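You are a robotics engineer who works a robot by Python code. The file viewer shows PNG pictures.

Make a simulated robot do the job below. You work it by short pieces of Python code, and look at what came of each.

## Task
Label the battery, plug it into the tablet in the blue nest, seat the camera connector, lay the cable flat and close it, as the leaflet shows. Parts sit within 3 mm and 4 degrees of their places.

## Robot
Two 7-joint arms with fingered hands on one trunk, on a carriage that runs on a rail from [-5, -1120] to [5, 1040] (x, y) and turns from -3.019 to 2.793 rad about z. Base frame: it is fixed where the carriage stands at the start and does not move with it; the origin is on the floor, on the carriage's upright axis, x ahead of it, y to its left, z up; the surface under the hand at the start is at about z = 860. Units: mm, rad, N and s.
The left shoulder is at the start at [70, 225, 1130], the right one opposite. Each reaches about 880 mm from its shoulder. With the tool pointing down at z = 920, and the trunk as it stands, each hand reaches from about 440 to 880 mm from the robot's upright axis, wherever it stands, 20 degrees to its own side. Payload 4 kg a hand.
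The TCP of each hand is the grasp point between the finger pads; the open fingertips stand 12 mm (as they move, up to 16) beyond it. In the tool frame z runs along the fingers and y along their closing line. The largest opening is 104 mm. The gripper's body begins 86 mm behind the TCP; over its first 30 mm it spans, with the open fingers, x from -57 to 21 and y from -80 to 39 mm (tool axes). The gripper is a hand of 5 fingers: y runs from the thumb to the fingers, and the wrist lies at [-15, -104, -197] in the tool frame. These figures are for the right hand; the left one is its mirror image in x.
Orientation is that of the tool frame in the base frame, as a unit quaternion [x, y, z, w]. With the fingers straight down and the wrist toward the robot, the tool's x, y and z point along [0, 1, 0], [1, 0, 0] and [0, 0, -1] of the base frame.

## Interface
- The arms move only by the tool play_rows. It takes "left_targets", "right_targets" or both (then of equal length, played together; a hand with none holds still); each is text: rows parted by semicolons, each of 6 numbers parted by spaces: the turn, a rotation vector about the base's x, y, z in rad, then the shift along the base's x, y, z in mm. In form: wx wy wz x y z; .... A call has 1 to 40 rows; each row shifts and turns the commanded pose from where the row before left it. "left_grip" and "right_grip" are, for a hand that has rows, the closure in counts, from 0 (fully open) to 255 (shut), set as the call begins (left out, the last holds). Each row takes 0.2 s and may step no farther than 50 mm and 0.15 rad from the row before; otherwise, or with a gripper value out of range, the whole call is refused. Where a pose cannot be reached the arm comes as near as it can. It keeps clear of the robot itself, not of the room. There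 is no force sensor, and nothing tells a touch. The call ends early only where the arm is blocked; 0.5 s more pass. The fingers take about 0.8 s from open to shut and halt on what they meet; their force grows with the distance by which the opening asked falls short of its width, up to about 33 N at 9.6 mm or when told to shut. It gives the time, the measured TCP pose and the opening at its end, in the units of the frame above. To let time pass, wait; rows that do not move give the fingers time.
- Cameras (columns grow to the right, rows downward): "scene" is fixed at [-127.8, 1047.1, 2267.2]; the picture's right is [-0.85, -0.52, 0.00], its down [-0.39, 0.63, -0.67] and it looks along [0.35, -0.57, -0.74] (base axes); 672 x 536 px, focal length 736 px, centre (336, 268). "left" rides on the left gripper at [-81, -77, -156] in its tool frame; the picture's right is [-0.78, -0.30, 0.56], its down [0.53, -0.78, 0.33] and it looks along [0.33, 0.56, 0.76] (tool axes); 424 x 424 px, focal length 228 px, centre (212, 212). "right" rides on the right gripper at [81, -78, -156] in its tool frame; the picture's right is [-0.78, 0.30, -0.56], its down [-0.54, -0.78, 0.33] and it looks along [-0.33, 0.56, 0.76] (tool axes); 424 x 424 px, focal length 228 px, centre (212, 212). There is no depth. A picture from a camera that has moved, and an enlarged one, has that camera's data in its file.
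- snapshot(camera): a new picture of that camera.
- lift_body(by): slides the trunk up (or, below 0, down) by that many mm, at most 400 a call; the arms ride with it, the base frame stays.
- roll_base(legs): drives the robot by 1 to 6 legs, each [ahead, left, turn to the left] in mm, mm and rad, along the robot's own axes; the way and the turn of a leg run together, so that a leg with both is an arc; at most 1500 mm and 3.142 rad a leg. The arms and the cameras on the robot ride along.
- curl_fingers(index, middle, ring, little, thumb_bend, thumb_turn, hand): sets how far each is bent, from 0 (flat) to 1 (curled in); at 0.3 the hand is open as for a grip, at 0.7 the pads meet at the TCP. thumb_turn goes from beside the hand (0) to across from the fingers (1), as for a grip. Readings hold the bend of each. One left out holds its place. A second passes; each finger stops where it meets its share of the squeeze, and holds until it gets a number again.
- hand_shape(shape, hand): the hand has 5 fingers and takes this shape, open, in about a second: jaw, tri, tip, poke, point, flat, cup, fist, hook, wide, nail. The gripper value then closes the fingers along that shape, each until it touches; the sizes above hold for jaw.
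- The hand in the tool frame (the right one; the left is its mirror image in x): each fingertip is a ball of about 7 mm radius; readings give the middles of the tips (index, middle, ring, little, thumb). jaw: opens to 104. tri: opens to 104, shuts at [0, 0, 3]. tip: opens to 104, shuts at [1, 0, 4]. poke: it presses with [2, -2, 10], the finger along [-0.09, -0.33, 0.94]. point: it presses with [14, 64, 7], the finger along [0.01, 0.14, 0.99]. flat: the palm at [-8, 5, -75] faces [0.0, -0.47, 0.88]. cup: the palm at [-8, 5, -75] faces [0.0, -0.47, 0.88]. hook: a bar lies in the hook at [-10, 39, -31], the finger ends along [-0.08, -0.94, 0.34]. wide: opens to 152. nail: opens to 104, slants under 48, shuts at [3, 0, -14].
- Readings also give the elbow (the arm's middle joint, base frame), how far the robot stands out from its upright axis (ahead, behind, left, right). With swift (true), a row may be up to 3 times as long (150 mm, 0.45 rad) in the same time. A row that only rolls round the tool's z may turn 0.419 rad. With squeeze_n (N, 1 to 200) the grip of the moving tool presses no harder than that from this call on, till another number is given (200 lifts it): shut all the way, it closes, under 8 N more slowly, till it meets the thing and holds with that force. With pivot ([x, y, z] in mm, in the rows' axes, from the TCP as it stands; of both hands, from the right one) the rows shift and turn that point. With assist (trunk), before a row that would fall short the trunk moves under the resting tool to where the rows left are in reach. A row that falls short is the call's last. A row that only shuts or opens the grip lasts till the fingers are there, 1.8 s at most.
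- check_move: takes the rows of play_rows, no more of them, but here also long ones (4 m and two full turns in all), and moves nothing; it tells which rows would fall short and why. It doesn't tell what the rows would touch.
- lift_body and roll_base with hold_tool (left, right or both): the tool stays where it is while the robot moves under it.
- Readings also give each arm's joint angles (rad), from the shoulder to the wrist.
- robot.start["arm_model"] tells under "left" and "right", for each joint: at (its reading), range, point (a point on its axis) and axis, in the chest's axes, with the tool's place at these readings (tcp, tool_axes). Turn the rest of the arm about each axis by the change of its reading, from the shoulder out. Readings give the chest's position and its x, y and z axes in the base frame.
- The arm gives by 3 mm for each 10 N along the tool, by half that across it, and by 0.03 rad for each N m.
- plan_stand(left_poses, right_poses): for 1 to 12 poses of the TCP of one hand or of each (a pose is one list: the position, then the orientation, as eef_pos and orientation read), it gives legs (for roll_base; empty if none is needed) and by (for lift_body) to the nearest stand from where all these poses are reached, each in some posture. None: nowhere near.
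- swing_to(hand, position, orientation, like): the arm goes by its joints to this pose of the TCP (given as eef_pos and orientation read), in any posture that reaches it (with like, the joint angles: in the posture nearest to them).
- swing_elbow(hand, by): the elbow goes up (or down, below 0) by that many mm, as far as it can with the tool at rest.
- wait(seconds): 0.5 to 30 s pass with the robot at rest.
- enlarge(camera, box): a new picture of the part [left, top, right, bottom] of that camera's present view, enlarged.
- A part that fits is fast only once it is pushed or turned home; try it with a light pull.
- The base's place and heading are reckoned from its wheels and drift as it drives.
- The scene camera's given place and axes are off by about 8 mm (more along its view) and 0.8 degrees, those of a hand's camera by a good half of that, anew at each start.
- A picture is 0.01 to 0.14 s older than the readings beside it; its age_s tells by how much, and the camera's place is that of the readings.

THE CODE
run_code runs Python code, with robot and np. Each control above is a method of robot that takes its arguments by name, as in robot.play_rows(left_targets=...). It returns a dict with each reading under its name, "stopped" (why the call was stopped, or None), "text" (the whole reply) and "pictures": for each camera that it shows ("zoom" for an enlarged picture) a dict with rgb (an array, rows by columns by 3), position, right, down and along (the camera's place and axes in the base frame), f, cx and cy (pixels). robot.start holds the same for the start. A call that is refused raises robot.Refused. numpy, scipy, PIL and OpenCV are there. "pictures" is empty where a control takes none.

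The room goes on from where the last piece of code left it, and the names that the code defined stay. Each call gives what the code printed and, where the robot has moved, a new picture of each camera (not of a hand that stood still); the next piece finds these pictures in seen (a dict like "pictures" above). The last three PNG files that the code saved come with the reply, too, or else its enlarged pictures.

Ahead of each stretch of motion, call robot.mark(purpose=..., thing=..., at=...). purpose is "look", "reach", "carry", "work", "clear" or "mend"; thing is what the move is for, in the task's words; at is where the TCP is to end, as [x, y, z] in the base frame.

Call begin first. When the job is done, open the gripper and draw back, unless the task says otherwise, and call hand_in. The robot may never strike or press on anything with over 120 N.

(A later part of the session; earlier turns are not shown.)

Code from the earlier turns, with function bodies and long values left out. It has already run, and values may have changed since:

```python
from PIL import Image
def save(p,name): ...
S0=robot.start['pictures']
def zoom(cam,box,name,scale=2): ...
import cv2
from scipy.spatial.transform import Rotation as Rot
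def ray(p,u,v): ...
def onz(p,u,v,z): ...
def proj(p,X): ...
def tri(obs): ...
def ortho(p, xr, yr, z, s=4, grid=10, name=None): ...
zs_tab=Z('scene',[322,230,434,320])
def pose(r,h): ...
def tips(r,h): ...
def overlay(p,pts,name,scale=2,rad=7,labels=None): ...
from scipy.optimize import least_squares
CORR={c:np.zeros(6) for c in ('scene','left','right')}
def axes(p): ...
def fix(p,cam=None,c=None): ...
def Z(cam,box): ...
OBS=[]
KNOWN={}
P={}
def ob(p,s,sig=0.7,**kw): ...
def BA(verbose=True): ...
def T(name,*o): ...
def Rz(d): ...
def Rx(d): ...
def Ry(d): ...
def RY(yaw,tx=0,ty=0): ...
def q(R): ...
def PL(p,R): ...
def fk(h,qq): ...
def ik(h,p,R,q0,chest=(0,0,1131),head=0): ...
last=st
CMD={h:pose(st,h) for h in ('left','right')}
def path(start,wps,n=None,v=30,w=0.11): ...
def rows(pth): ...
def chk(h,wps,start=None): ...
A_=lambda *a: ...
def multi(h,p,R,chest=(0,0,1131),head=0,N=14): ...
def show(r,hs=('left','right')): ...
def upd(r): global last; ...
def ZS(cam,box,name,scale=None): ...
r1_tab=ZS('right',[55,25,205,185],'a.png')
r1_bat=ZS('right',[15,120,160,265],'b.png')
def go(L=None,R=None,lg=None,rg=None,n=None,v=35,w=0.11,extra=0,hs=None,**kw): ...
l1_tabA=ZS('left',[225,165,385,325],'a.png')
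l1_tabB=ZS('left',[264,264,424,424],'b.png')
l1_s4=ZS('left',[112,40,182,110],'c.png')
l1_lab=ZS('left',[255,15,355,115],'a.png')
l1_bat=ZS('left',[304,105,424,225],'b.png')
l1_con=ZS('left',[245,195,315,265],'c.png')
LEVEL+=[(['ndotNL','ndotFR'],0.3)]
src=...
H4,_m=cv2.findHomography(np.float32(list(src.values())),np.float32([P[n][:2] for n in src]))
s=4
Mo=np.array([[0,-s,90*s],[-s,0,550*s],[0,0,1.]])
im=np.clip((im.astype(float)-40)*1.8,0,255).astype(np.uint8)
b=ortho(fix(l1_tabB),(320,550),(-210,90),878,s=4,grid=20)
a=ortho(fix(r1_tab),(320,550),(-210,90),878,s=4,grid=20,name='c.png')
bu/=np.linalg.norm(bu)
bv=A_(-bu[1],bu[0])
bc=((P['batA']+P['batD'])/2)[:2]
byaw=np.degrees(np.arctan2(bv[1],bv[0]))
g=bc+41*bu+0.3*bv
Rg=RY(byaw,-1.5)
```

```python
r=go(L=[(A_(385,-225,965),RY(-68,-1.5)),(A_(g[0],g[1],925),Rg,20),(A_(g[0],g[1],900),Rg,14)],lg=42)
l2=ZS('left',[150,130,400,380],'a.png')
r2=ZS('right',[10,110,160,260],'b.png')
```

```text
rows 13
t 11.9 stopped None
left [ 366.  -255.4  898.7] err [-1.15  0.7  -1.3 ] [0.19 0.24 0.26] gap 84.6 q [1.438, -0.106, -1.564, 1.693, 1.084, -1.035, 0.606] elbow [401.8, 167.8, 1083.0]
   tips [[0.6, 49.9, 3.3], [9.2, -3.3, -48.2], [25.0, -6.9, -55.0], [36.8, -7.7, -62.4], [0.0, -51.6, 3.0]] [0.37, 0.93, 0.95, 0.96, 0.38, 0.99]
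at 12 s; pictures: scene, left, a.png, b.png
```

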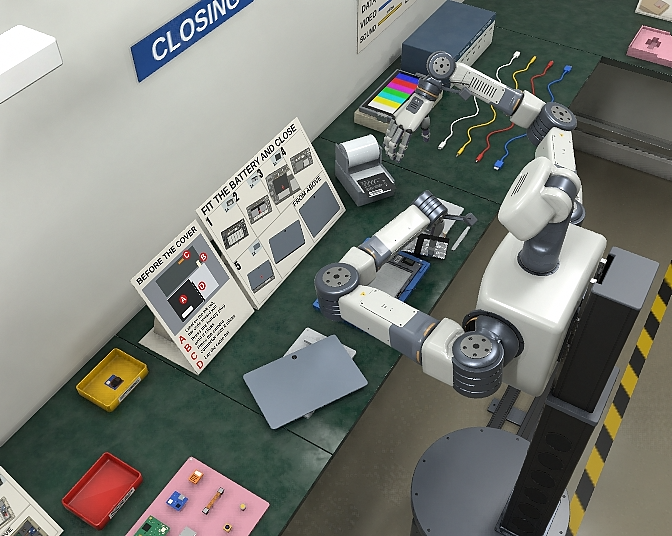

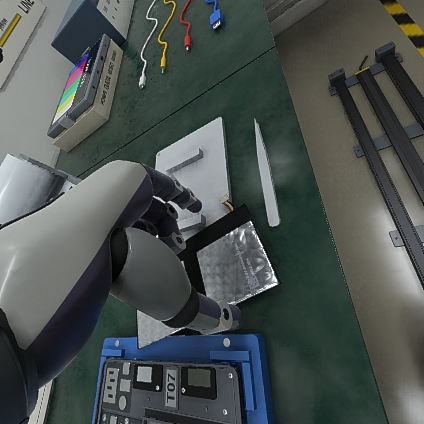

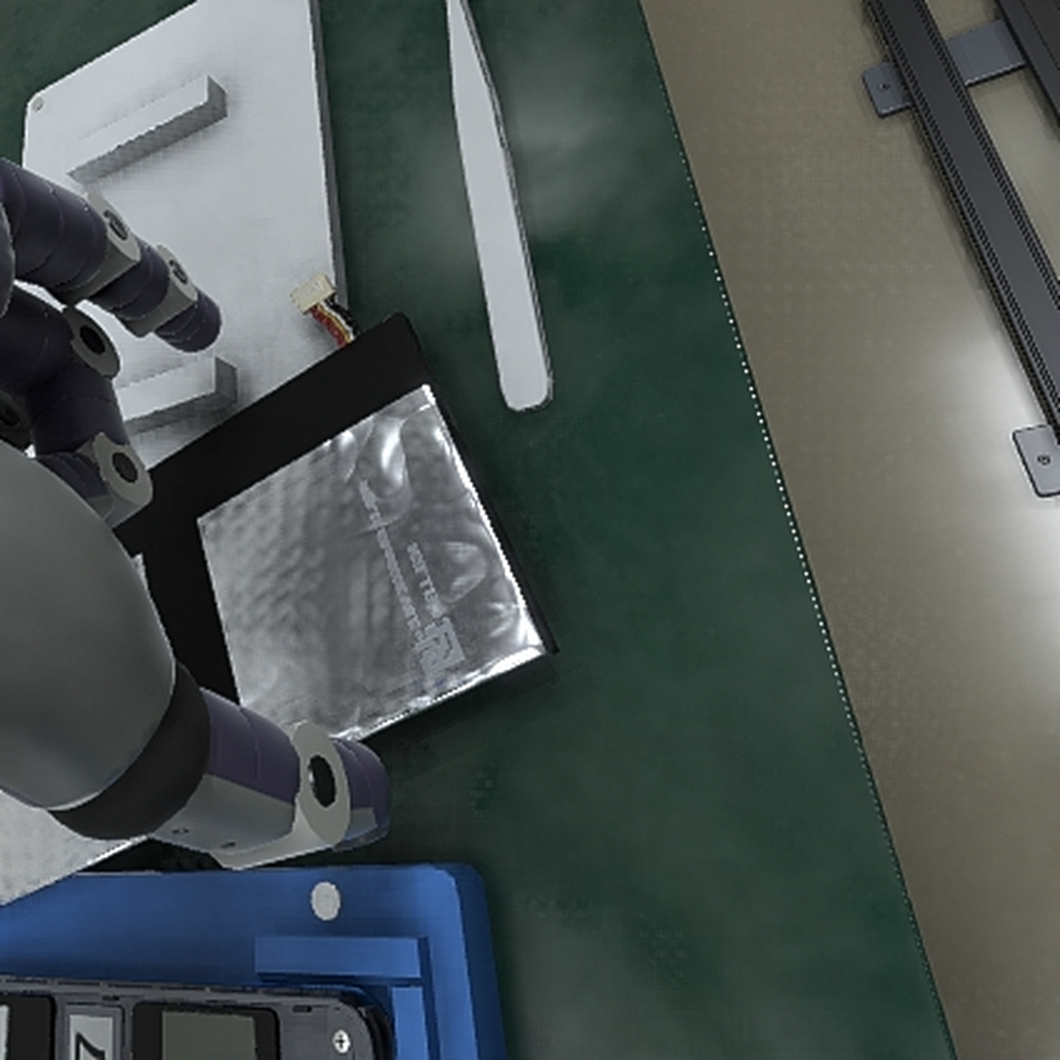

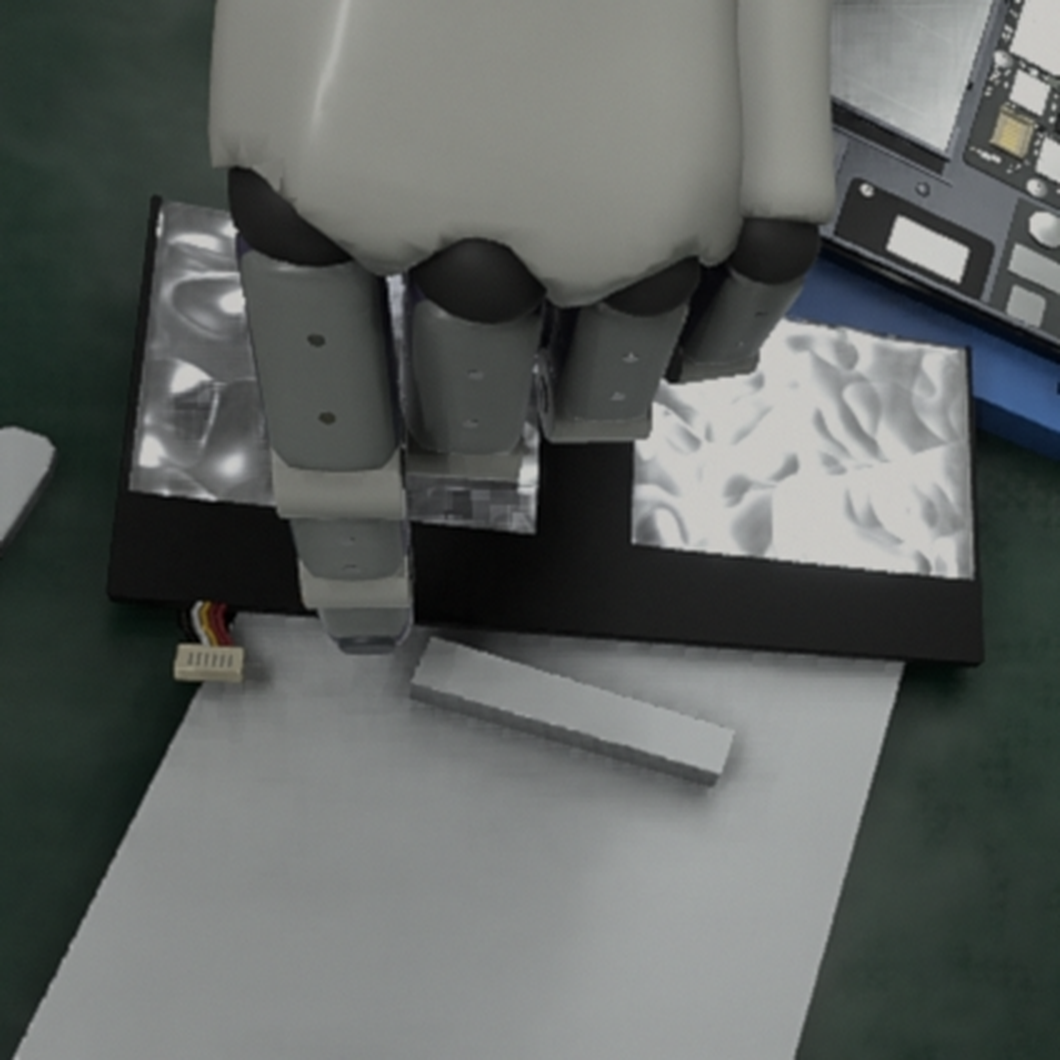

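```python
ob(l2,2.5,0.6,ndotNR=(326,901),scrA=(341,1041),batB=(400,313),batD=(556,651),c2in=(197,520),c2far=(428,385),bar2b=(217,391),bar2c=(216,359),sdot=(38,104),plug=(312,291))
KEY=['scrFR','scrFL','lab1','lab2','lab3','lab4','batA','batB','batD','c1near','c2near','c1in','c2in','c1far','c2far','bar2b','bar2c','sdot','ndotNR','lfBR','plug']
D_=BA(KEY)
tl=tips(last,'left')
bu=(P['batB']-P['batA'])[:2]; bu/=np.linalg.norm(bu); bv=A_(-bu[1],bu[0]); bc=((P['batA']+P['batD'])/2)[:2]
def UV(X): return A_((X[:2]-bc)@bu,(X[:2]-bc)@bv,X[2])
for n in ('batA','batB','batD','bar2b','bar2c','plug'): print(n,UV(P[n]))
print('index',UV(tl[0]),'thumb',UV(tl[4]),tl[4])
overlay(fix(l2),[tl[0],tl[4],tl[0]-[0,0,20],tl[4]-[0,0,20]],'a.png',2.5)
overlay(fix(r2),[tl[0],tl[0]-[0,0,20]],'b.png',2.5)
```

```text
scene [ 0.71 -0.12  0.34] [1.16 0.1  0.62] sd [0.09 0.09 0.08] [2.83 2.79 2.26]
left [-0.56  0.02 -0.25] [2.93 1.39 2.73] sd [0.11 0.1  0.07] [0.68 0.62 0.8 ]
right [ 0.12 -0.74  0.04] [-0.7  -1.01  6.38] sd [0.09 0.1  0.07] [0.76 0.72 0.79]
bar2b [ 390.57 -297.07  875.94] [0.47 0.49 0.97]
bar2c [ 390.57 -306.58  875.76] [0.48 0.51 0.97]
batA [ 491.71 -261.28  873.48] [0.47 0.5  1.  ]
batB [ 342.82 -304.52  870.71] [0.47 0.49 1.01]
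batD [ 320.47 -227.67  873.78] [0.44 0.46 1.01]
c1far [ 485.42 -242.83  873.29] [0.46 0.48 0.99]
c1in [ 416.74 -262.74  872.57] [0.43 0.48 0.99]
c1near [ 399.94 -205.43  875.03] [0.44 0.47 1.  ]
c2far [ 338.69 -285.25  871.4 ] [0.46 0.47 1.01]
c2in [ 399.72 -267.71  872.23] [0.45 0.46 0.99]
c2near [ 383.11 -209.74  874.03] [0.47 0.51 1.  ]
lab1 [ 648.37 -330.09  921.29] [0.58 0.59 0.96]
lab2 [ 599.51 -402.99  921.16] [0.61 0.66 0.98]
lab3 [ 534.79 -359.52  920.88] [0.5  0.51 0.94]
lab4 [ 583.63 -286.62  920.85] [0.5  0.5  0.94]
lfBR [ 641.03 -262.79  866.71] [0.7  0.64 1.14]
ndotNR [ 370.77 -189.73  874.21] [0.4  0.43 0.95]
plug [ 361.33 -313.36  877.34] [0.47 0.48 1.  ]
scrFL [507.58  12.62 878.22] [0.51 0.5  0.94]
scrFR [ 506.88 -130.21  878.27] [0.45 0.45 0.94]
sdot [ 469.84 -432.95  867.75] [0.59 0.59 1.07]
cost 65.18793723678499 626 [('bar1', 'right', [0.2, 1.4])]
batA [-77.53  40.02 873.48]
batB [ 77.51  40.02 870.71]
batD [ 77.53 -40.02 873.78]
bar2b [ 29.57  46.18 875.94]
bar2c [ 32.23  55.31 875.76]
plug [ 62.2   53.67 877.34]
index [ 40.74  49.27 896.49] thumb [ 41.78 -52.21 894.58] [ 351.41 -205.99  894.58]
at 12 s; pictures: a.png, b.png
```

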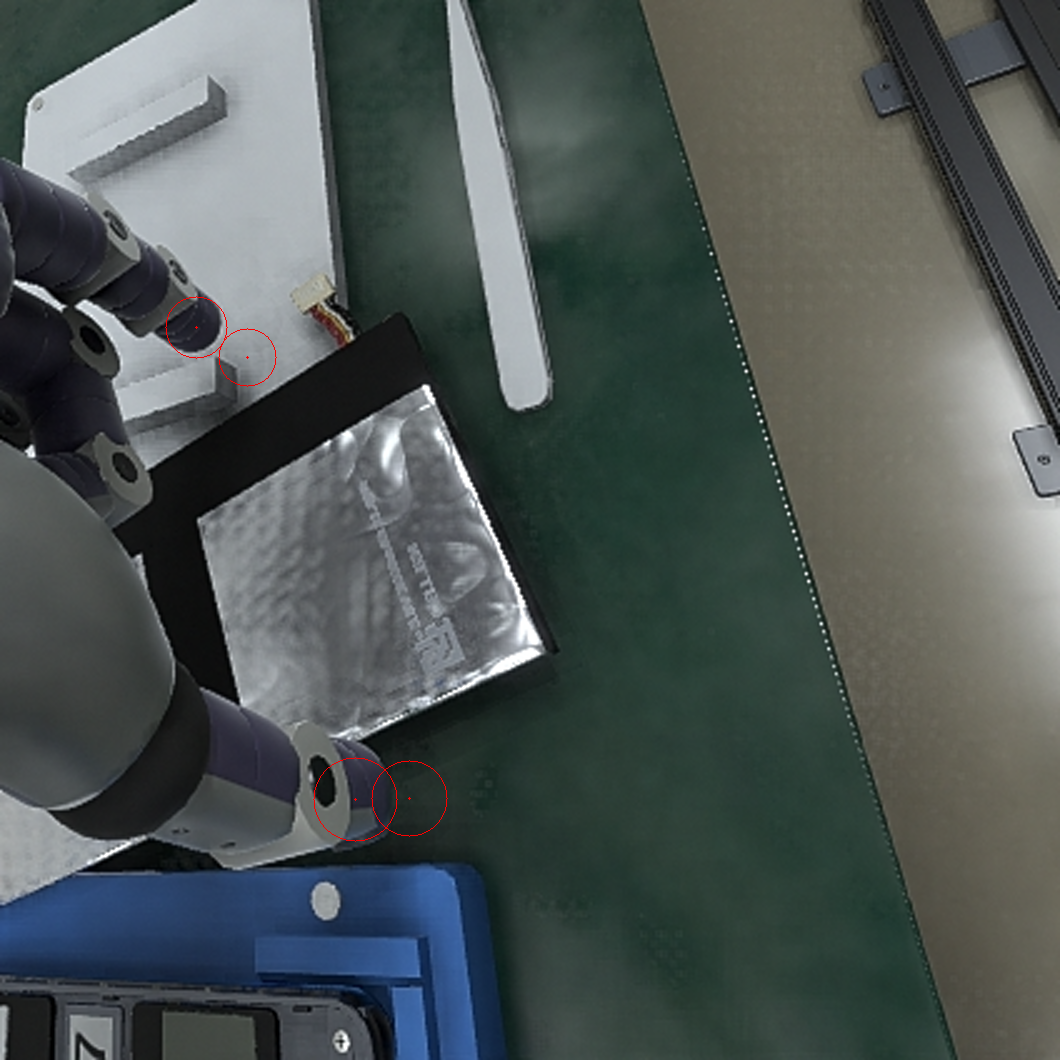

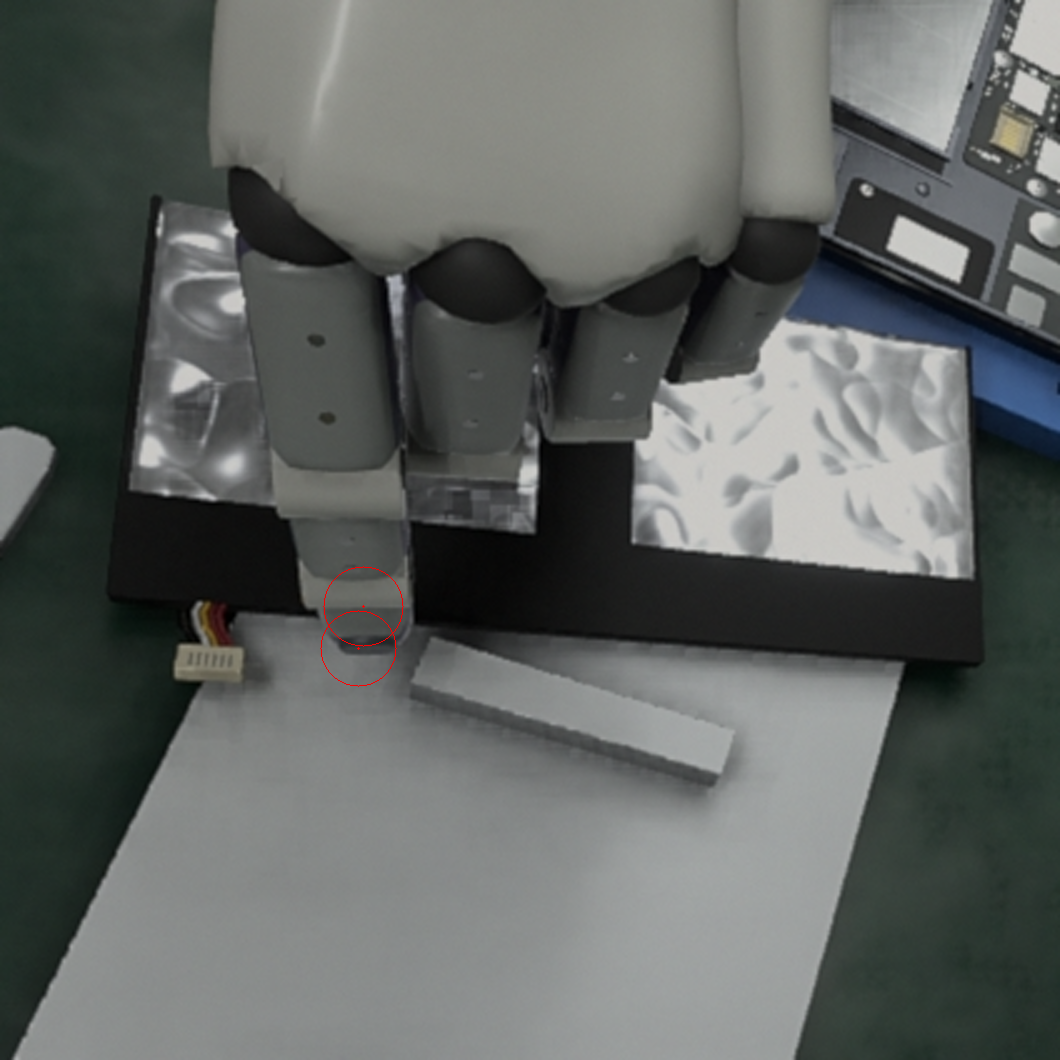

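```python
g2=g+0.7*bu+0.5*bv
r=go(L=[(A_(g2[0],g2[1],877.5),Rg)],v=7,n=5)
tl=tips(last,'left');print('index',UV(tl[0]),'thumb',UV(tl[4]))
l3=ZS('left',[170,170,330,350],'a.png')
r3=ZS('right',[25,165,95,235],'b.png')
```

```text
rows 5
t 13.1 stopped None
left [ 367.2 -255.2  876.7] err [ 0.59  1.57 -0.8 ] [0.19 0.24 0.26] gap 84.6 q [1.4, -0.105, -1.595, 1.684, 1.04, -1.009, 0.609] elbow [401.7, 168.1, 1072.4]
   tips [[0.6, 49.9, 3.3], [9.2, -3.3, -48.2], [25.0, -6.9, -55.0], [36.8, -7.7, -62.4], [0.0, -51.6, 3.0]] [0.37, 0.93, 0.95, 0.96, 0.38, 0.99]
index [ 39.54  49.41 874.49] thumb [ 40.57 -52.07 872.58]
at 13 s; pictures: scene, left, a.png, b.png
```

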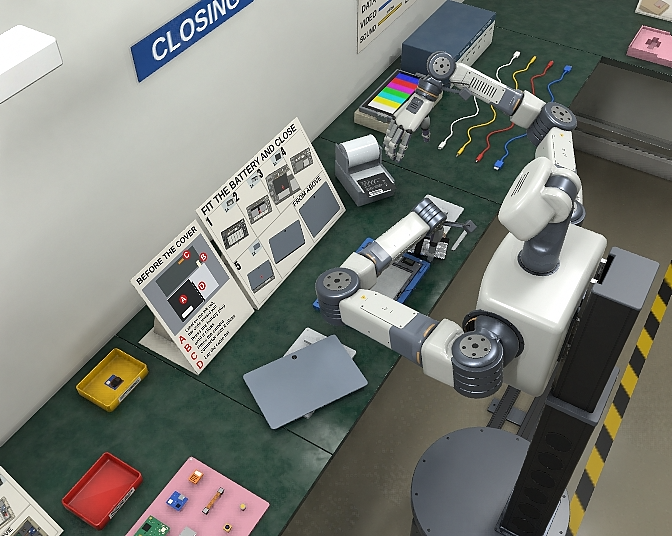

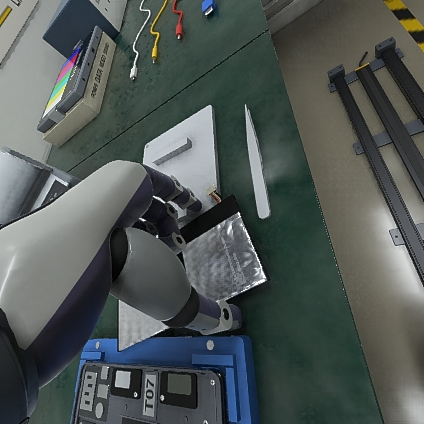

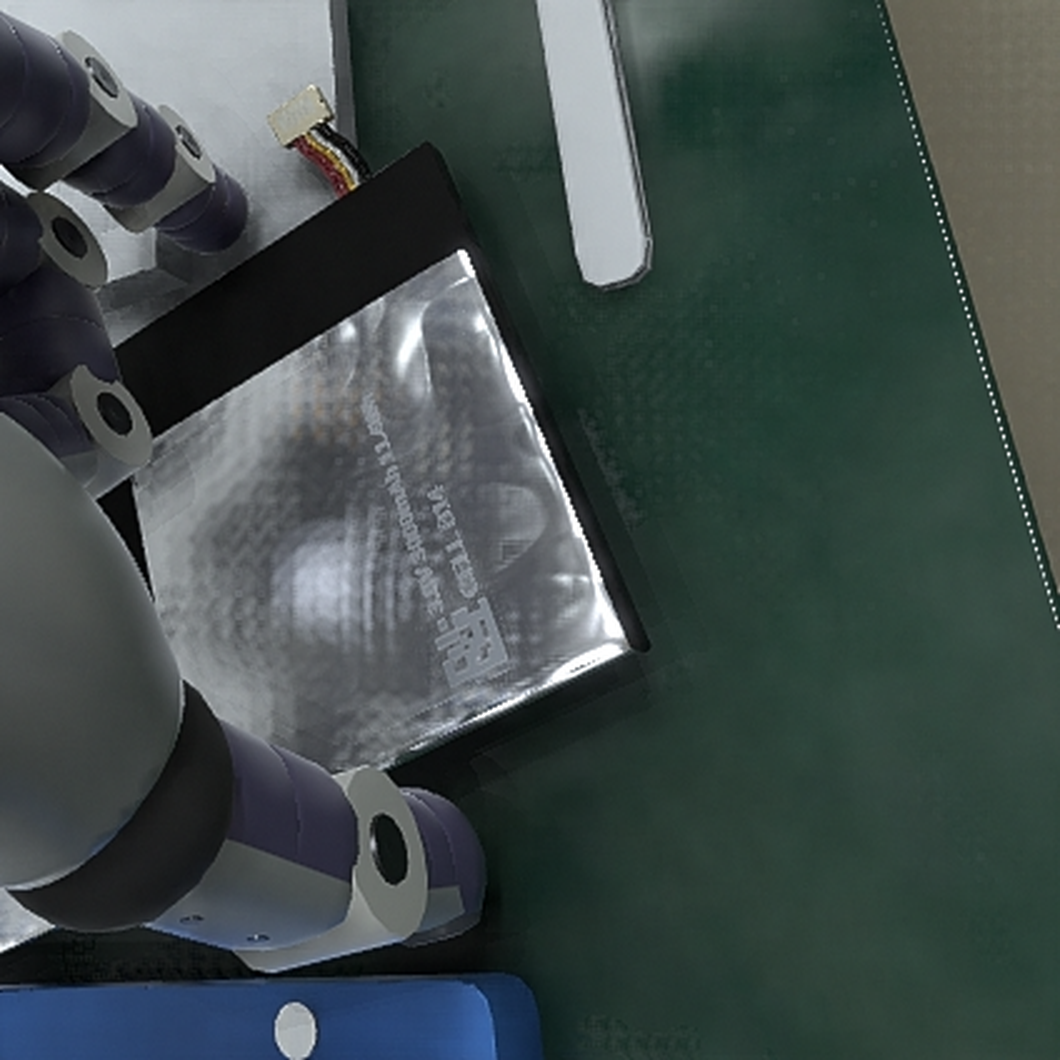

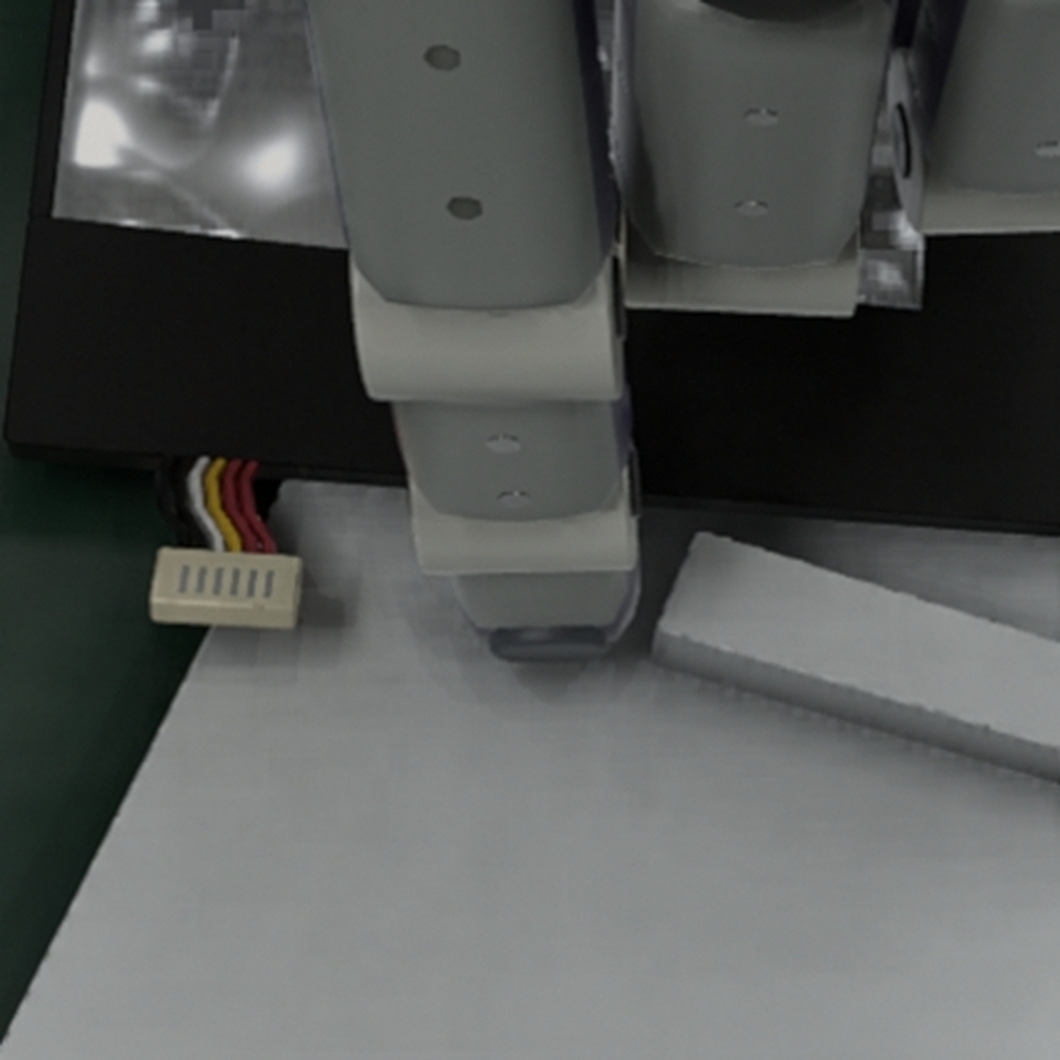

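```python
r=go(L=[(A_(g2[0],g2[1],875.5),Rg)],n=2)
tl=tips(last,'left');print('index',UV(tl[0]),'thumb',UV(tl[4]))
r=go(L=[CMD['left']],n=1,lg=255,squeeze_n=18)
tl=tips(last,'left');print('index',UV(tl[0]),'thumb',UV(tl[4]))
l3=ZS('left',[170,170,330,350],'a.png')
r3=ZS('right',[10,110,160,260],'b.png')
```

```text
rows 2
t 13.8 stopped None
left [ 365.2 -257.6  875.3] err [-1.41 -0.83 -0.2 ] [0.19 0.24 0.26] gap 84.6 q [1.396, -0.108, -1.599, 1.679, 1.037, -1.007, 0.609] elbow [401.9, 168.5, 1068.9]
   tips [[0.6, 49.9, 3.3], [9.2, -3.3, -48.2], [25.0, -6.9, -55.0], [36.8, -7.7, -62.4], [0.0, -51.6, 3.0]] [0.36, 0.93, 0.95, 0.96, 0.38, 0.99]
index [ 42.13  51.16 873.09] thumb [ 43.16 -50.32 871.18]
rows 1
t 15.1 stopped None
left [ 366.1 -256.3  876.2] err [-0.51  0.47  0.7 ] [-0.57 -0.1  -0.19] gap 69.4 q [1.396, -0.103, -1.595, 1.686, 1.035, -0.997, 0.602] elbow [401.5, 170.0, 1071.2]
   tips [[0.3, 40.5, 4.2], [8.9, -4.5, -53.6], [23.9, -7.9, -61.6], [36.0, -7.8, -67.6], [-0.5, -41.2, 3.3]] [0.43, 0.97, 0.99, 1.0, 0.44, 1.0]
index [ 41.56  40.83 873.47] thumb [ 42.06 -40.85 871.41]
at 15 s; pictures: scene, left, a.png, b.png
```

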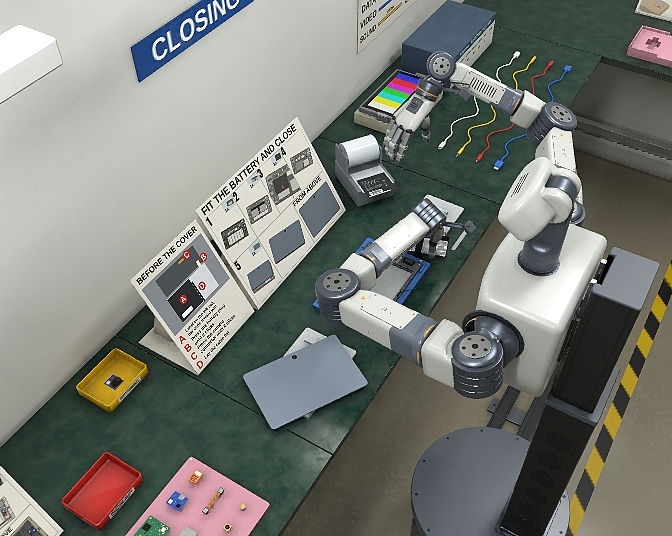

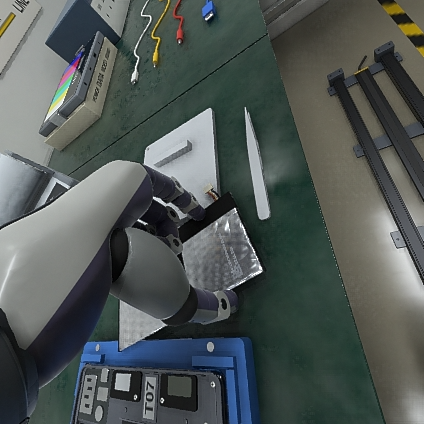

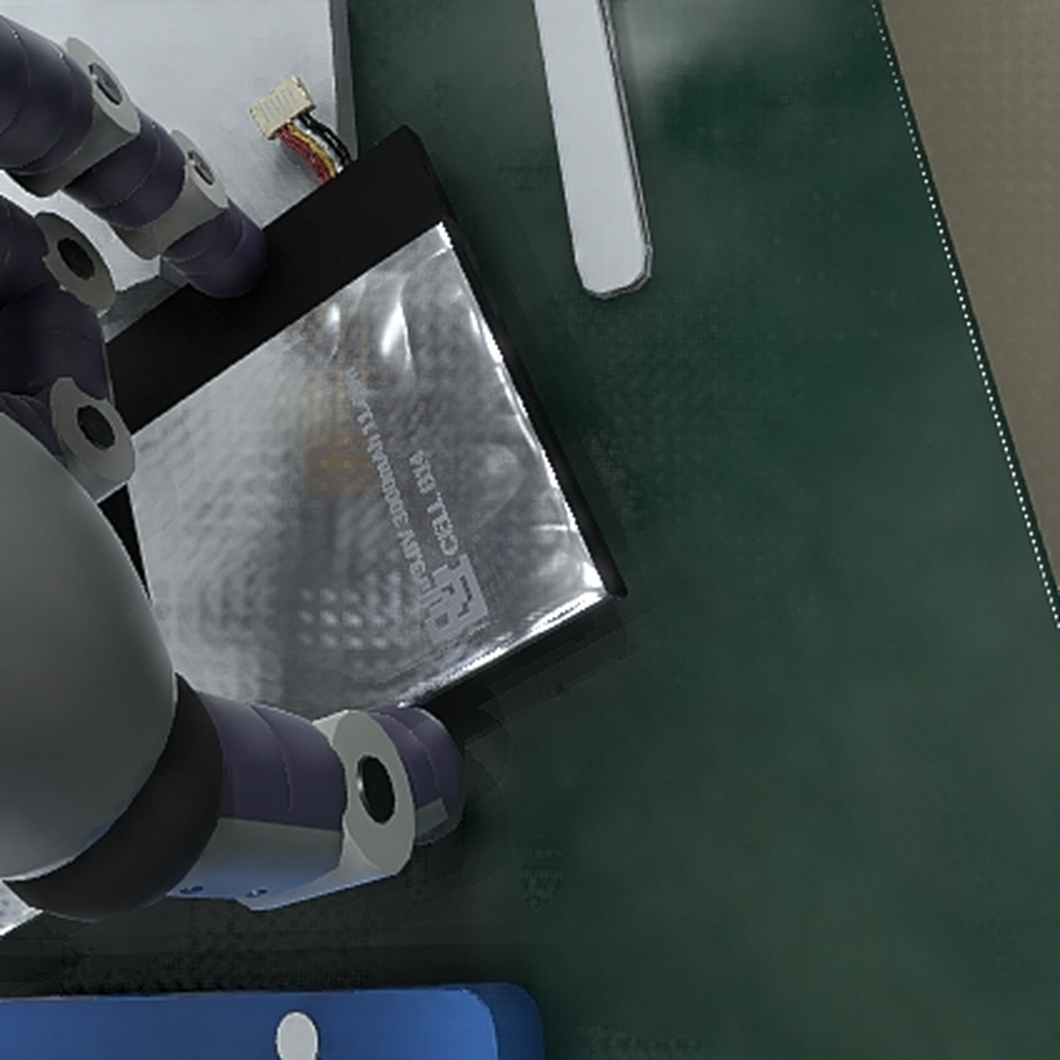

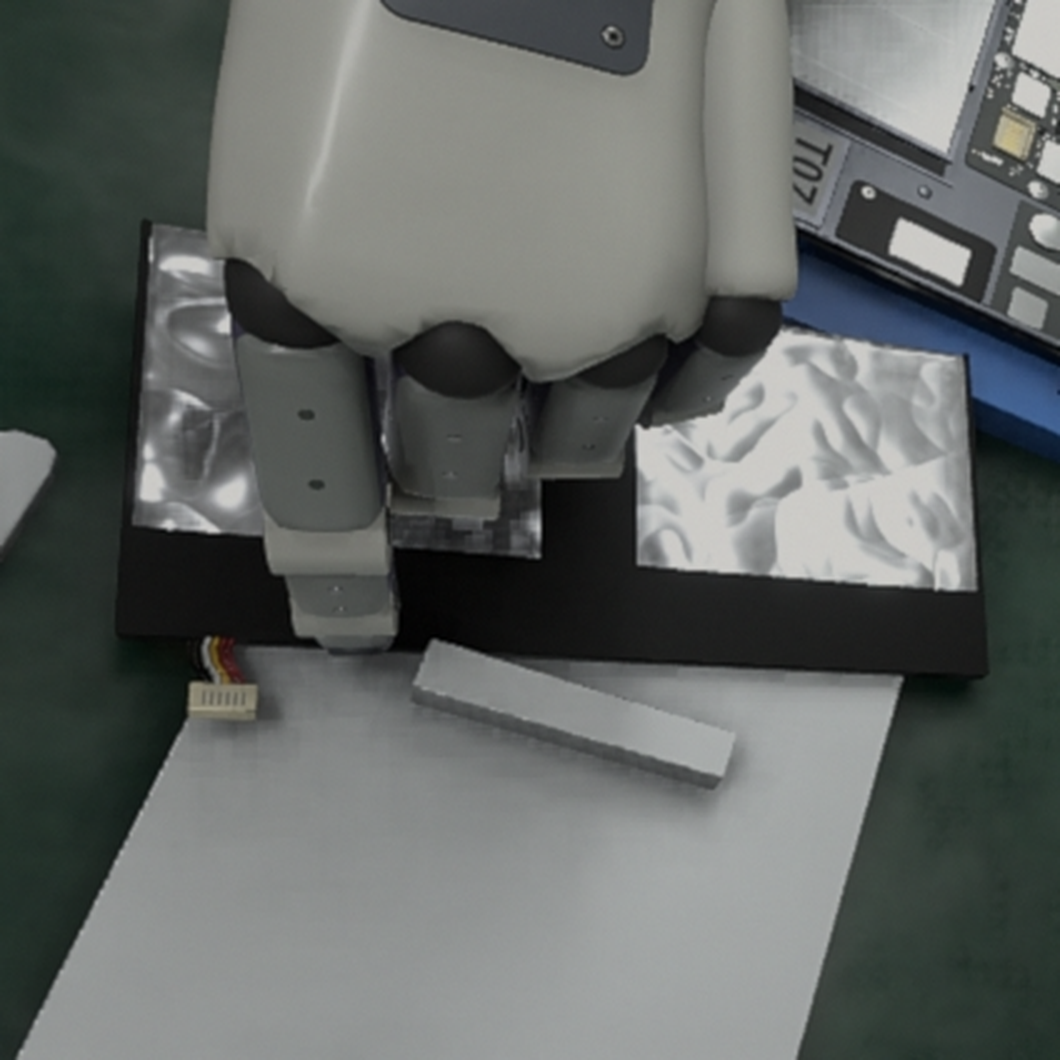

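```python
import inspect
POSE_SD=np.array([.003]*3+[.7]*3)
DP={}
def BA(verbose=True):
    names=sorted({o[0] for o in OBS}); idx={n:i for i,n in enumerate(names)}
    X0=[]
    for n in names:
        oo=[(fix(o[1]),o[2],o[3]) for o in OBS if o[0]==n]
        if n in P: X0.append(P[n])
        elif n in KNOWN: X0.append(KNOWN[n][0])
        elif len({tuple(np.round(o[0]['position'],0)) for o in oo})>1: X0.append(tri(oo)[0])
        else: X0.append(onz(*oo[0],870))
    cams=['scene','left','right']; pics={}
    for o in OBS: pics.setdefault(id(o[1]),(o[1],[]))[1].append(o)
    groups=[(p,axes(p),np.array([idx[o[0]] for o in oo]),np.array([[o[2],o[3]] for o in oo]),np.array([o[4] for o in oo])) for p,oo in pics.values()]
    key=lambda p:(p['cam'],tuple(np.round(p['position'],1)))
    keys=sorted({key(p) for p,*_ in groups if p['cam']!='scene'}); kidx={k:i for i,k in enumerate(keys)}; nk=len(keys)
    def res(x,split=False):
        C=x[:18].reshape(3,6); D=x[18:18+6*nk].reshape(nk,6); X=x[18+6*nk:].reshape(-1,3); out=[];det=[]
        for p,A,ii,uv,sg in groups:
            c=C[cams.index(p['cam'])]
            if p['cam']!='scene' and not p.get('own'): c=c+D[kidx[key(p)]]
            Y=(X[ii]-(p['position']+A@c[3:]))@(A@Rot.from_rotvec(c[:3]).as_matrix())
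            e=(np.stack([p['cx']+p['f']*Y[:,0]/Y[:,2],p['cy']+p['f']*Y[:,1]/Y[:,2]],1)-uv)
            out.append((e/sg[:,None]).ravel())
            if split: det+= [(names[i],p['cam'],ee,ee/s_) for i,ee,s_ in zip(ii,e,sg)]
        if split: return det
        out.append(C[0]/np.array([.012]*3+[8,8,14])); out.append((C[1:]/np.array([.008]*3+[4.5,4.5,6])).ravel())
        out.append((D/POSE_SD).ravel())
        for n,(K,s) in KNOWN.items():
            if n in idx: out.append((X[idx[n]]-K)/s)
        for g_,s in LEVEL:
            z=X[[idx[n] for n in g_],2]; out.append((z-z.mean())/s)
        for n,(z,s) in ZK.items(): out.append([(X[idx[n],2]-z)/s])
        out.append((X[:,2]-870)/300)
        return np.concatenate(out)
    x0=np.concatenate([np.concatenate([CORR[c] for c in cams]),np.ravel([DP.get(k,np.zeros(6)) for k in keys]),np.ravel(X0)])
    s=least_squares(res,x0,loss='soft_l1',f_scale=2,x_scale='jac')
    cov=np.linalg.inv(s.jac.T@s.jac); sd=np.sqrt(np.diag(cov))
    for i,c in enumerate(cams):
        CORR[c]=s.x[6*i:6*i+6].copy(); print(c,np.degrees(CORR[c][:3]),CORR[c][3:],'sd',np.degrees(sd[6*i:6*i+3]),sd[6*i+3:6*i+6])
    for k,i in kidx.items(): DP[k]=s.x[18+6*i:24+6*i].copy()
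    for n in names:
        j=18+6*nk+3*idx[n]; P[n]=s.x[j:j+3].copy()
        if verbose is True or (verbose and n in verbose): print(n,P[n],sd[j:j+3])
    print('cost',s.cost,len(s.fun),[(n,c,np.round(e,1).tolist()) for n,c,e,w in res(s.x,True) if np.abs(w).max()>2])
def fix(p,cam=None,c=None):
    cam=cam or p['cam']
    if c is None: c=CORR[cam]+DP.get((cam,tuple(np.round(p['position'],1))),0)
    A=axes(p); A2=A@Rot.from_rotvec(c[:3]).as_matrix()
    q_=dict(p); q_['position']=np.array(p['position'])+A@c[3:]; q_['right'],q_['down'],q_['along']=A2.T
    return q_
ZK={}
ob(l3,2.5,batB2=(405,125),batD2=(626,591),c2far2=(443,222),plug2=(283,106),ndotNR=(299,1042))
ob(r3,2.5,batB2=(116,630),batD2=(142,220),c2far2=(132,526),plug2=(224,696),bar2b=(437,640),bar2a=(736,730),bar2c=(413,685),batA2=(987,668),c1far2=(977,590),c2in2=(541,557),scrD=(868,191))
BA(KEY+['batB2','batD2','c2far2','plug2'])
for k,d in DP.items(): print(k,np.degrees(d[:3]),d[3:])
print(r3['position'],r2['position'],r1_bat['position'])
```

```text
scene [ 0.7  -0.06  0.4 ] [-1.1  -0.07  0.68] sd [0.1  0.11 0.1 ] [3.41 3.1  3.2 ]
left [-0.48  0.08 -0.22] [2.52 1.83 2.74] sd [0.16 0.15 0.13] [0.82 0.79 1.  ]
right [ 0.05 -0.71  0.08] [-1.08 -1.09  6.14] sd [0.14 0.15 0.13] [0.94 0.94 1.02]
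bar2b [ 390.54 -296.75  875.75] [0.71 0.7  1.12]
bar2c [ 390.31 -306.34  875.58] [0.72 0.71 1.12]
batA [ 491.55 -261.1   873.26] [0.71 0.7  1.13]
batB [ 342.61 -304.15  870.57] [0.73 0.73 1.17]
batB2 [ 345.77 -310.27  871.04] [0.78 0.81 1.22]
batD [ 320.38 -227.26  873.59] [0.71 0.69 1.17]
batD2 [ 321.06 -234.03  875.41] [0.74 0.73 1.23]
c1far [ 485.29 -242.64  873.08] [0.69 0.68 1.12]
c1in [ 416.58 -262.44  872.36] [0.68 0.69 1.14]
c1near [ 399.85 -205.11  874.85] [0.68 0.67 1.15]
c2far [ 338.5  -284.86  871.26] [0.72 0.71 1.18]
c2far2 [ 340.9  -291.24  871.77] [0.77 0.79 1.21]
c2in [ 399.56 -267.39  872.05] [0.7  0.68 1.15]
c2near [ 383.04 -209.42  873.83] [0.71 0.7  1.15]
lab1 [ 648.12 -330.15  921.05] [0.83 0.81 1.07]
lab2 [ 599.19 -403.02  920.92] [0.86 0.9  1.09]
lab3 [ 534.5  -359.43  920.65] [0.74 0.74 1.05]
lab4 [ 583.45 -286.59  920.61] [0.72 0.71 1.05]
lfBR [ 640.86 -262.83  866.46] [0.91 0.83 1.25]
ndotNR [ 370.73 -189.32  874.05] [0.66 0.64 1.09]
plug [ 361.11 -313.    877.2 ] [0.73 0.72 1.16]
plug2 [ 364.64 -318.53  876.48] [0.78 0.8  1.22]
scrFL [507.8   12.73 878.01] [0.75 0.7  1.07]
scrFR [ 506.89 -130.05  878.08] [0.68 0.65 1.08]
sdot [ 469.44 -432.71  867.58] [0.85 0.86 1.25]
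cost 64.74256703017801 677 [('bar2c', 'left', [0.2, -1.2])]
('left', (np.float64(264.9), np.float64(-200.5), np.float64(1030.6))) [-0.02 -0.05 -0.  ] [-0.24  0.16  0.09]
('left', (np.float64(266.4), np.float64(-202.2), np.float64(1052.5))) [-0.07  0.04 -0.08] [ 0.05  0.04 -0.48]
('left', (np.float64(357.9), np.float64(-75.2), np.float64(1195.7))) [-0.03  0.02  0.02] [0.49 0.18 0.61]
('left', (np.float64(551.6), np.float64(9.7), np.float64(1334.6))) [ 0.07 -0.    0.03] [-0.22 -0.34 -0.16]
('right', (np.float64(370.8), np.float64(-275.2), np.float64(1268.5))) [ 0.    0.   -0.01] [ 0.22 -0.26 -0.14]
('right', (np.float64(409.9), np.float64(-431.4), np.float64(1209.9))) [-0.04 -0.05 -0.02] [-0.02  0.24 -0.41]
('right', (np.float64(410.3), np.float64(-433.2), np.float64(1210.7))) [ 0.04 -0.03  0.04] [-0.23 -0.01  0.67]
[ 409.9 -431.4 1209.9] [ 410.7 -432.9 1210.6] [ 410.3 -433.2 1210.7]
at 15 s; pictures: none, as the robot has not moved
```

```python
bv=(P['batB2']-P['batD2'])[:2]; bv/=np.linalg.norm(bv); bu=A_(bv[1],-bv[0]); bc=((P['batB2']+P['batD2'])/2)[:2]-77.5*bu
byaw=np.degrees(np.arctan2(bv[1],bv[0])); print(bc,byaw,UV(P['bar2b']),UV(P['bar2c']))
g3=bc+42.5*bu+1.0*bv; Rg=RY(byaw,-1.0)
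robot.mark(purpose='mend',thing='battery',at=[g3[0],g3[1],871])
r=go(L=[(A_(g2[0],g2[1],877),CMD['left'][1],1),(A_(g3[0],g3[1],877),Rg,2),(A_(g3[0],g3[1],873),Rg,2)],n=7,lg=36)
tl=tips(last,'left');print('index',UV(tl[0]),'thumb',UV(tl[4]))
l4=ZS('left',[170,170,330,350],'a.png')
r4=ZS('right',[25,165,95,235],'b.png')
```

```text
[ 407.14 -248.25] -72.03885300934499 [ 30.74  41.02 875.75] [ 33.92  50.07 875.58]
rows 7
t 17.4 stopped None
left [ 367.3 -261.2  874.5] err [0.28 1.1  1.5 ] [-0.29  0.11 -0.24] gap 90.3 q [1.391, -0.126, -1.597, 1.663, 1.021, -1.016, 0.635] elbow [398.1, 161.6, 1068.6]
   tips [[0.3, 52.0, 4.3], [8.7, -4.0, -46.9], [24.8, -7.3, -56.3], [36.6, -7.5, -61.5], [-0.3, -53.1, 3.0]] [0.35, 0.93, 0.95, 0.96, 0.35, 0.98]
index [ 41.82  52.12 871.33] thumb [ 41.98 -52.99 870.35]
at 17 s; pictures: scene, left, a.png, b.png
```

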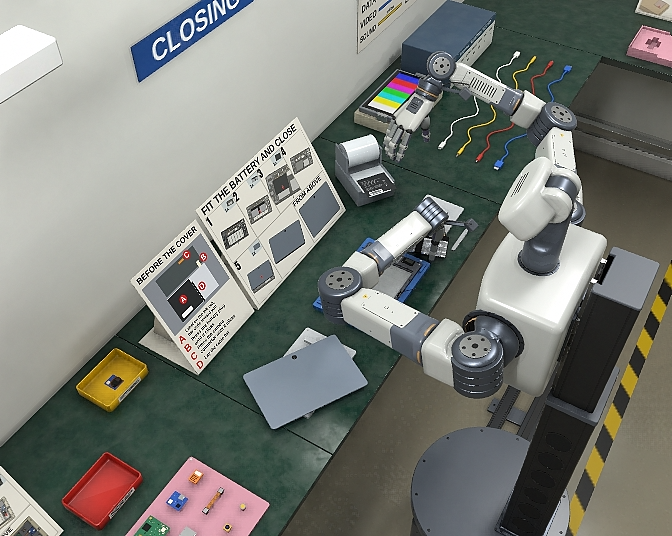

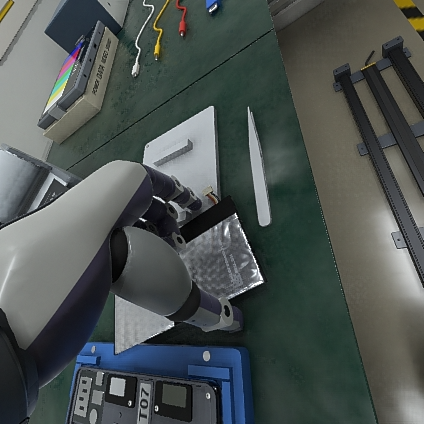

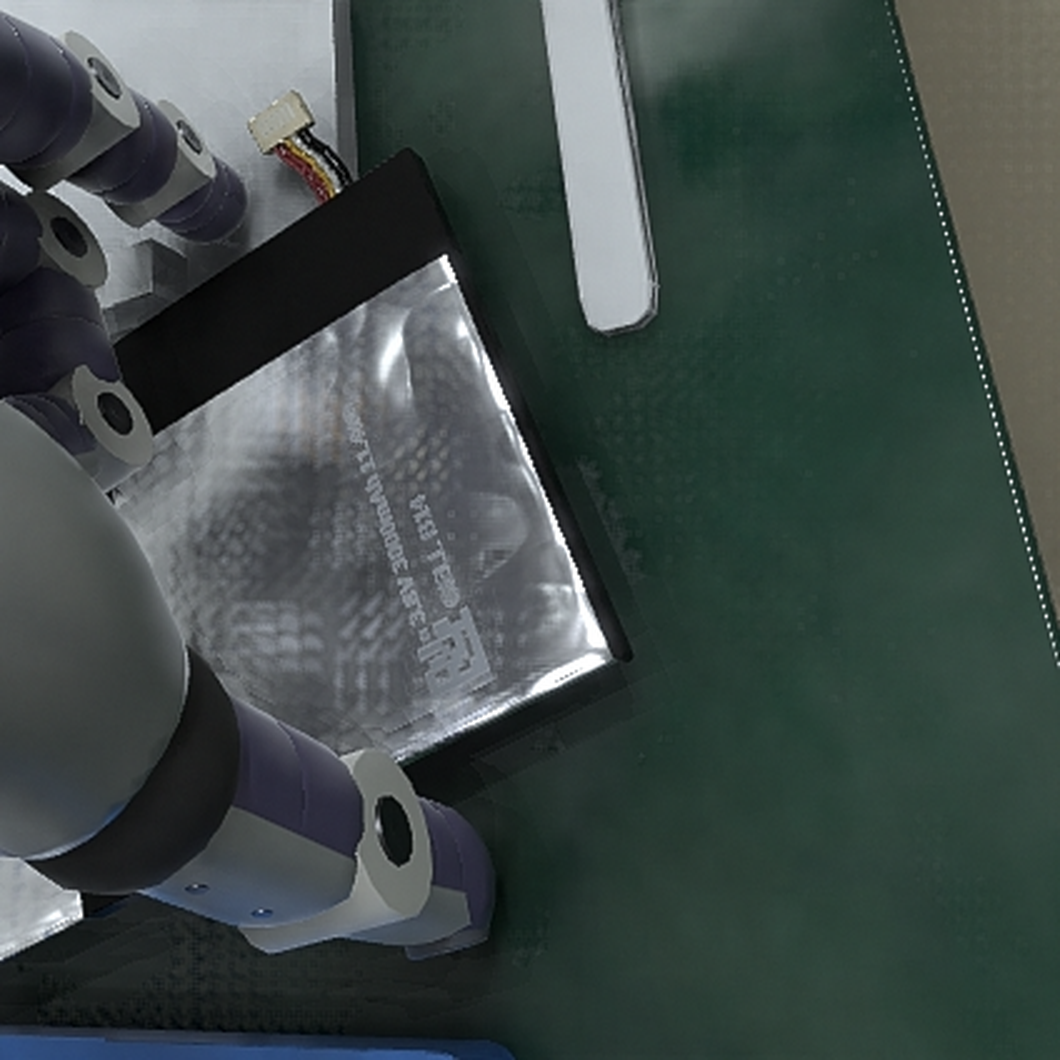

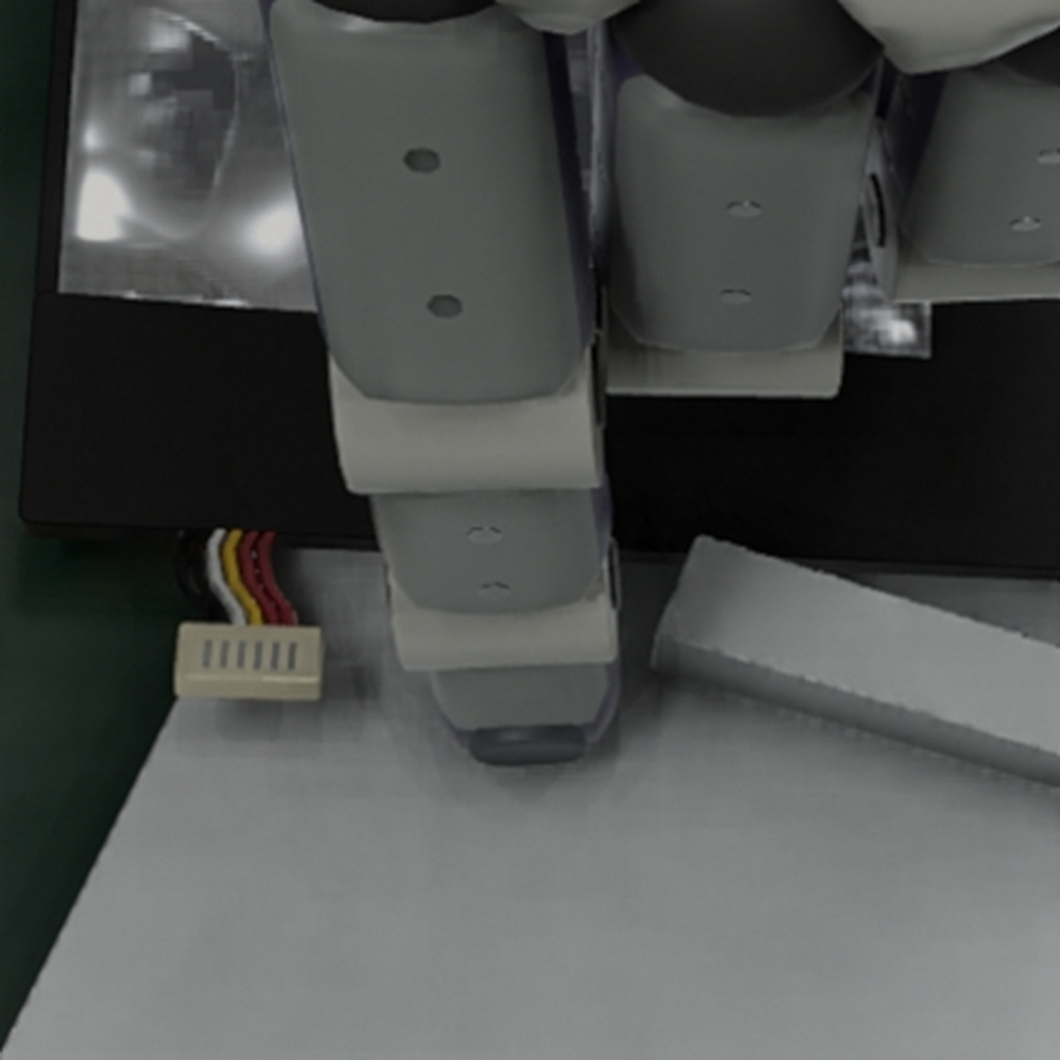

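```python
def patch(p,X,half=6,s=5):
    im=ortho(p,(X[0]-half,X[0]+half),(X[1]-half,X[1]+half),X[2],s=s,grid=0)
    return cv2.cvtColor(im,cv2.COLOR_RGB2GRAY).astype(np.float32)
def inside(p,X,m=12):
    uv=proj(p,X); return m<uv[0]<p['rgb'].shape[1]-m and m<uv[1]<p['rgb'].shape[0]-m
REF={}
def setref(p,names):
    for n in names: REF.setdefault(n,[]).append(p)
def match(p,X,ref,half=5,search=5,s=6):
    t=patch(ref,X,half,s); im=patch(p,X,half+search,s)
    t=cv2.GaussianBlur(t,(0,0),1.2); im=cv2.GaussianBlur(im,(0,0),1.2)
    c=cv2.matchTemplate(im,t,cv2.TM_CCOEFF_NORMED); _,mx,_,(j,i)=cv2.minMaxLoc(c)
    if not(0<i<c.shape[0]-1 and 0<j<c.shape[1]-1): return None,0
    di=0.5*(c[i-1,j]-c[i+1,j])/(c[i-1,j]-2*c[i,j]+c[i+1,j]); dj=0.5*(c[i,j-1]-c[i,j+1])/(c[i,j-1]-2*c[i,j]+c[i,j+1])
    return proj(p,X+A_(-((i+di)/s-search),-((j+dj)/s-search),0)),mx
def refs(n): return [o[1] for o in OBS if o[0]==n]
STATIC=['ndotNR','ndotFR','ndotNL','ndotFL','scrA','scrB','scrC','scrD','scrE','scrF','scrG','scrFL','scrFR','scrM','scrJ','scrK','scrN','scrH','scrI','disc','sdot','bar1','bar2a','bar2b','bar2c','bar2d','dimple1','dimple2','dimple3','twz','lin1','lin2','cdot']
def locate(pics,names=None,thr=0.8,verbose=True,search=5):
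    """true camera pose of pictures taken at one stand, from fixed features"""
    ms=[]
    for p in pics:
        fp=fix(p,c=CORR[p['cam']])
        for n in names or STATIC:
            if n not in P or not inside(fp,P[n]): continue
            best=(None,0)
            for rf in refs(n):
                fr=fix(rf)
                if not inside(fr,P[n],6): continue
                m=match(fp,P[n],fr,search=search)
                if m[1]>best[1]: best=m
            if best[1]>thr: ms.append((p,n,best[0]))
    c0=CORR[pics[0]['cam']]
    def f(d): return np.concatenate([(proj(fix(p,c=c0+d),P[n])-uv)/(0.5 if p['f']>300 else 0.25) for p,n,uv in ms]+[d/(POSE_SD*2)])
    s=least_squares(f,np.zeros(6),loss='soft_l1',x_scale=POSE_SD)
    DP[(pics[0]['cam'],tuple(np.round(pics[0]['position'],1)))]=s.x
    if verbose: print(len(ms),'pts',[(n,round(float(np.linalg.norm(s.fun[2*i:2*i+2])),1)) for i,(p,n,uv) in enumerate(ms)],np.degrees(s.x[:3]),s.x[3:])
    return s.x
def truepose(r,h,p):
    """TCP pose implied by the located picture"""
    a=fix(p,c=CORR[h]); b=fix(p); dR=axes(b)@axes(a).T; t,R=pose(r,h)
    return b['position']+dR@(t-a['position']),dR@R
pa=Z('left',[60,330,260,424]); pb=Z('left',[120,90,290,260])
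locate([pa,pb])
t,R=truepose(last,'left',pa); print(t,t-CMD['left'][0],np.degrees(Rot.from_matrix(R@CMD['left'][1].T).as_rotvec()))
im=np.hstack([cv2.resize(p[270:360,160:260],None,fx=6,fy=6,interpolation=cv2.INTER_CUBIC) for p in (Z('left',[0,0,424,424])['rgb'],S0['left']['rgb'])])
Image.fromarray(im).save('a.png')
```

```text
8 pts [('ndotNR', 1.7), ('ndotFR', 0.8), ('scrC', 1.0), ('scrD', 0.7), ('disc', 0.9), ('sdot', 0.7), ('bar2b', 3.1), ('twz', 0.2)] [0.02 0.08 0.  ] [ 1.42 -0.95 -1.89]
[ 364.73 -261.23  875.33] [-2.29  1.08  2.33] [-0.29  0.18 -0.28]
at 17 s; pictures: a.png
```

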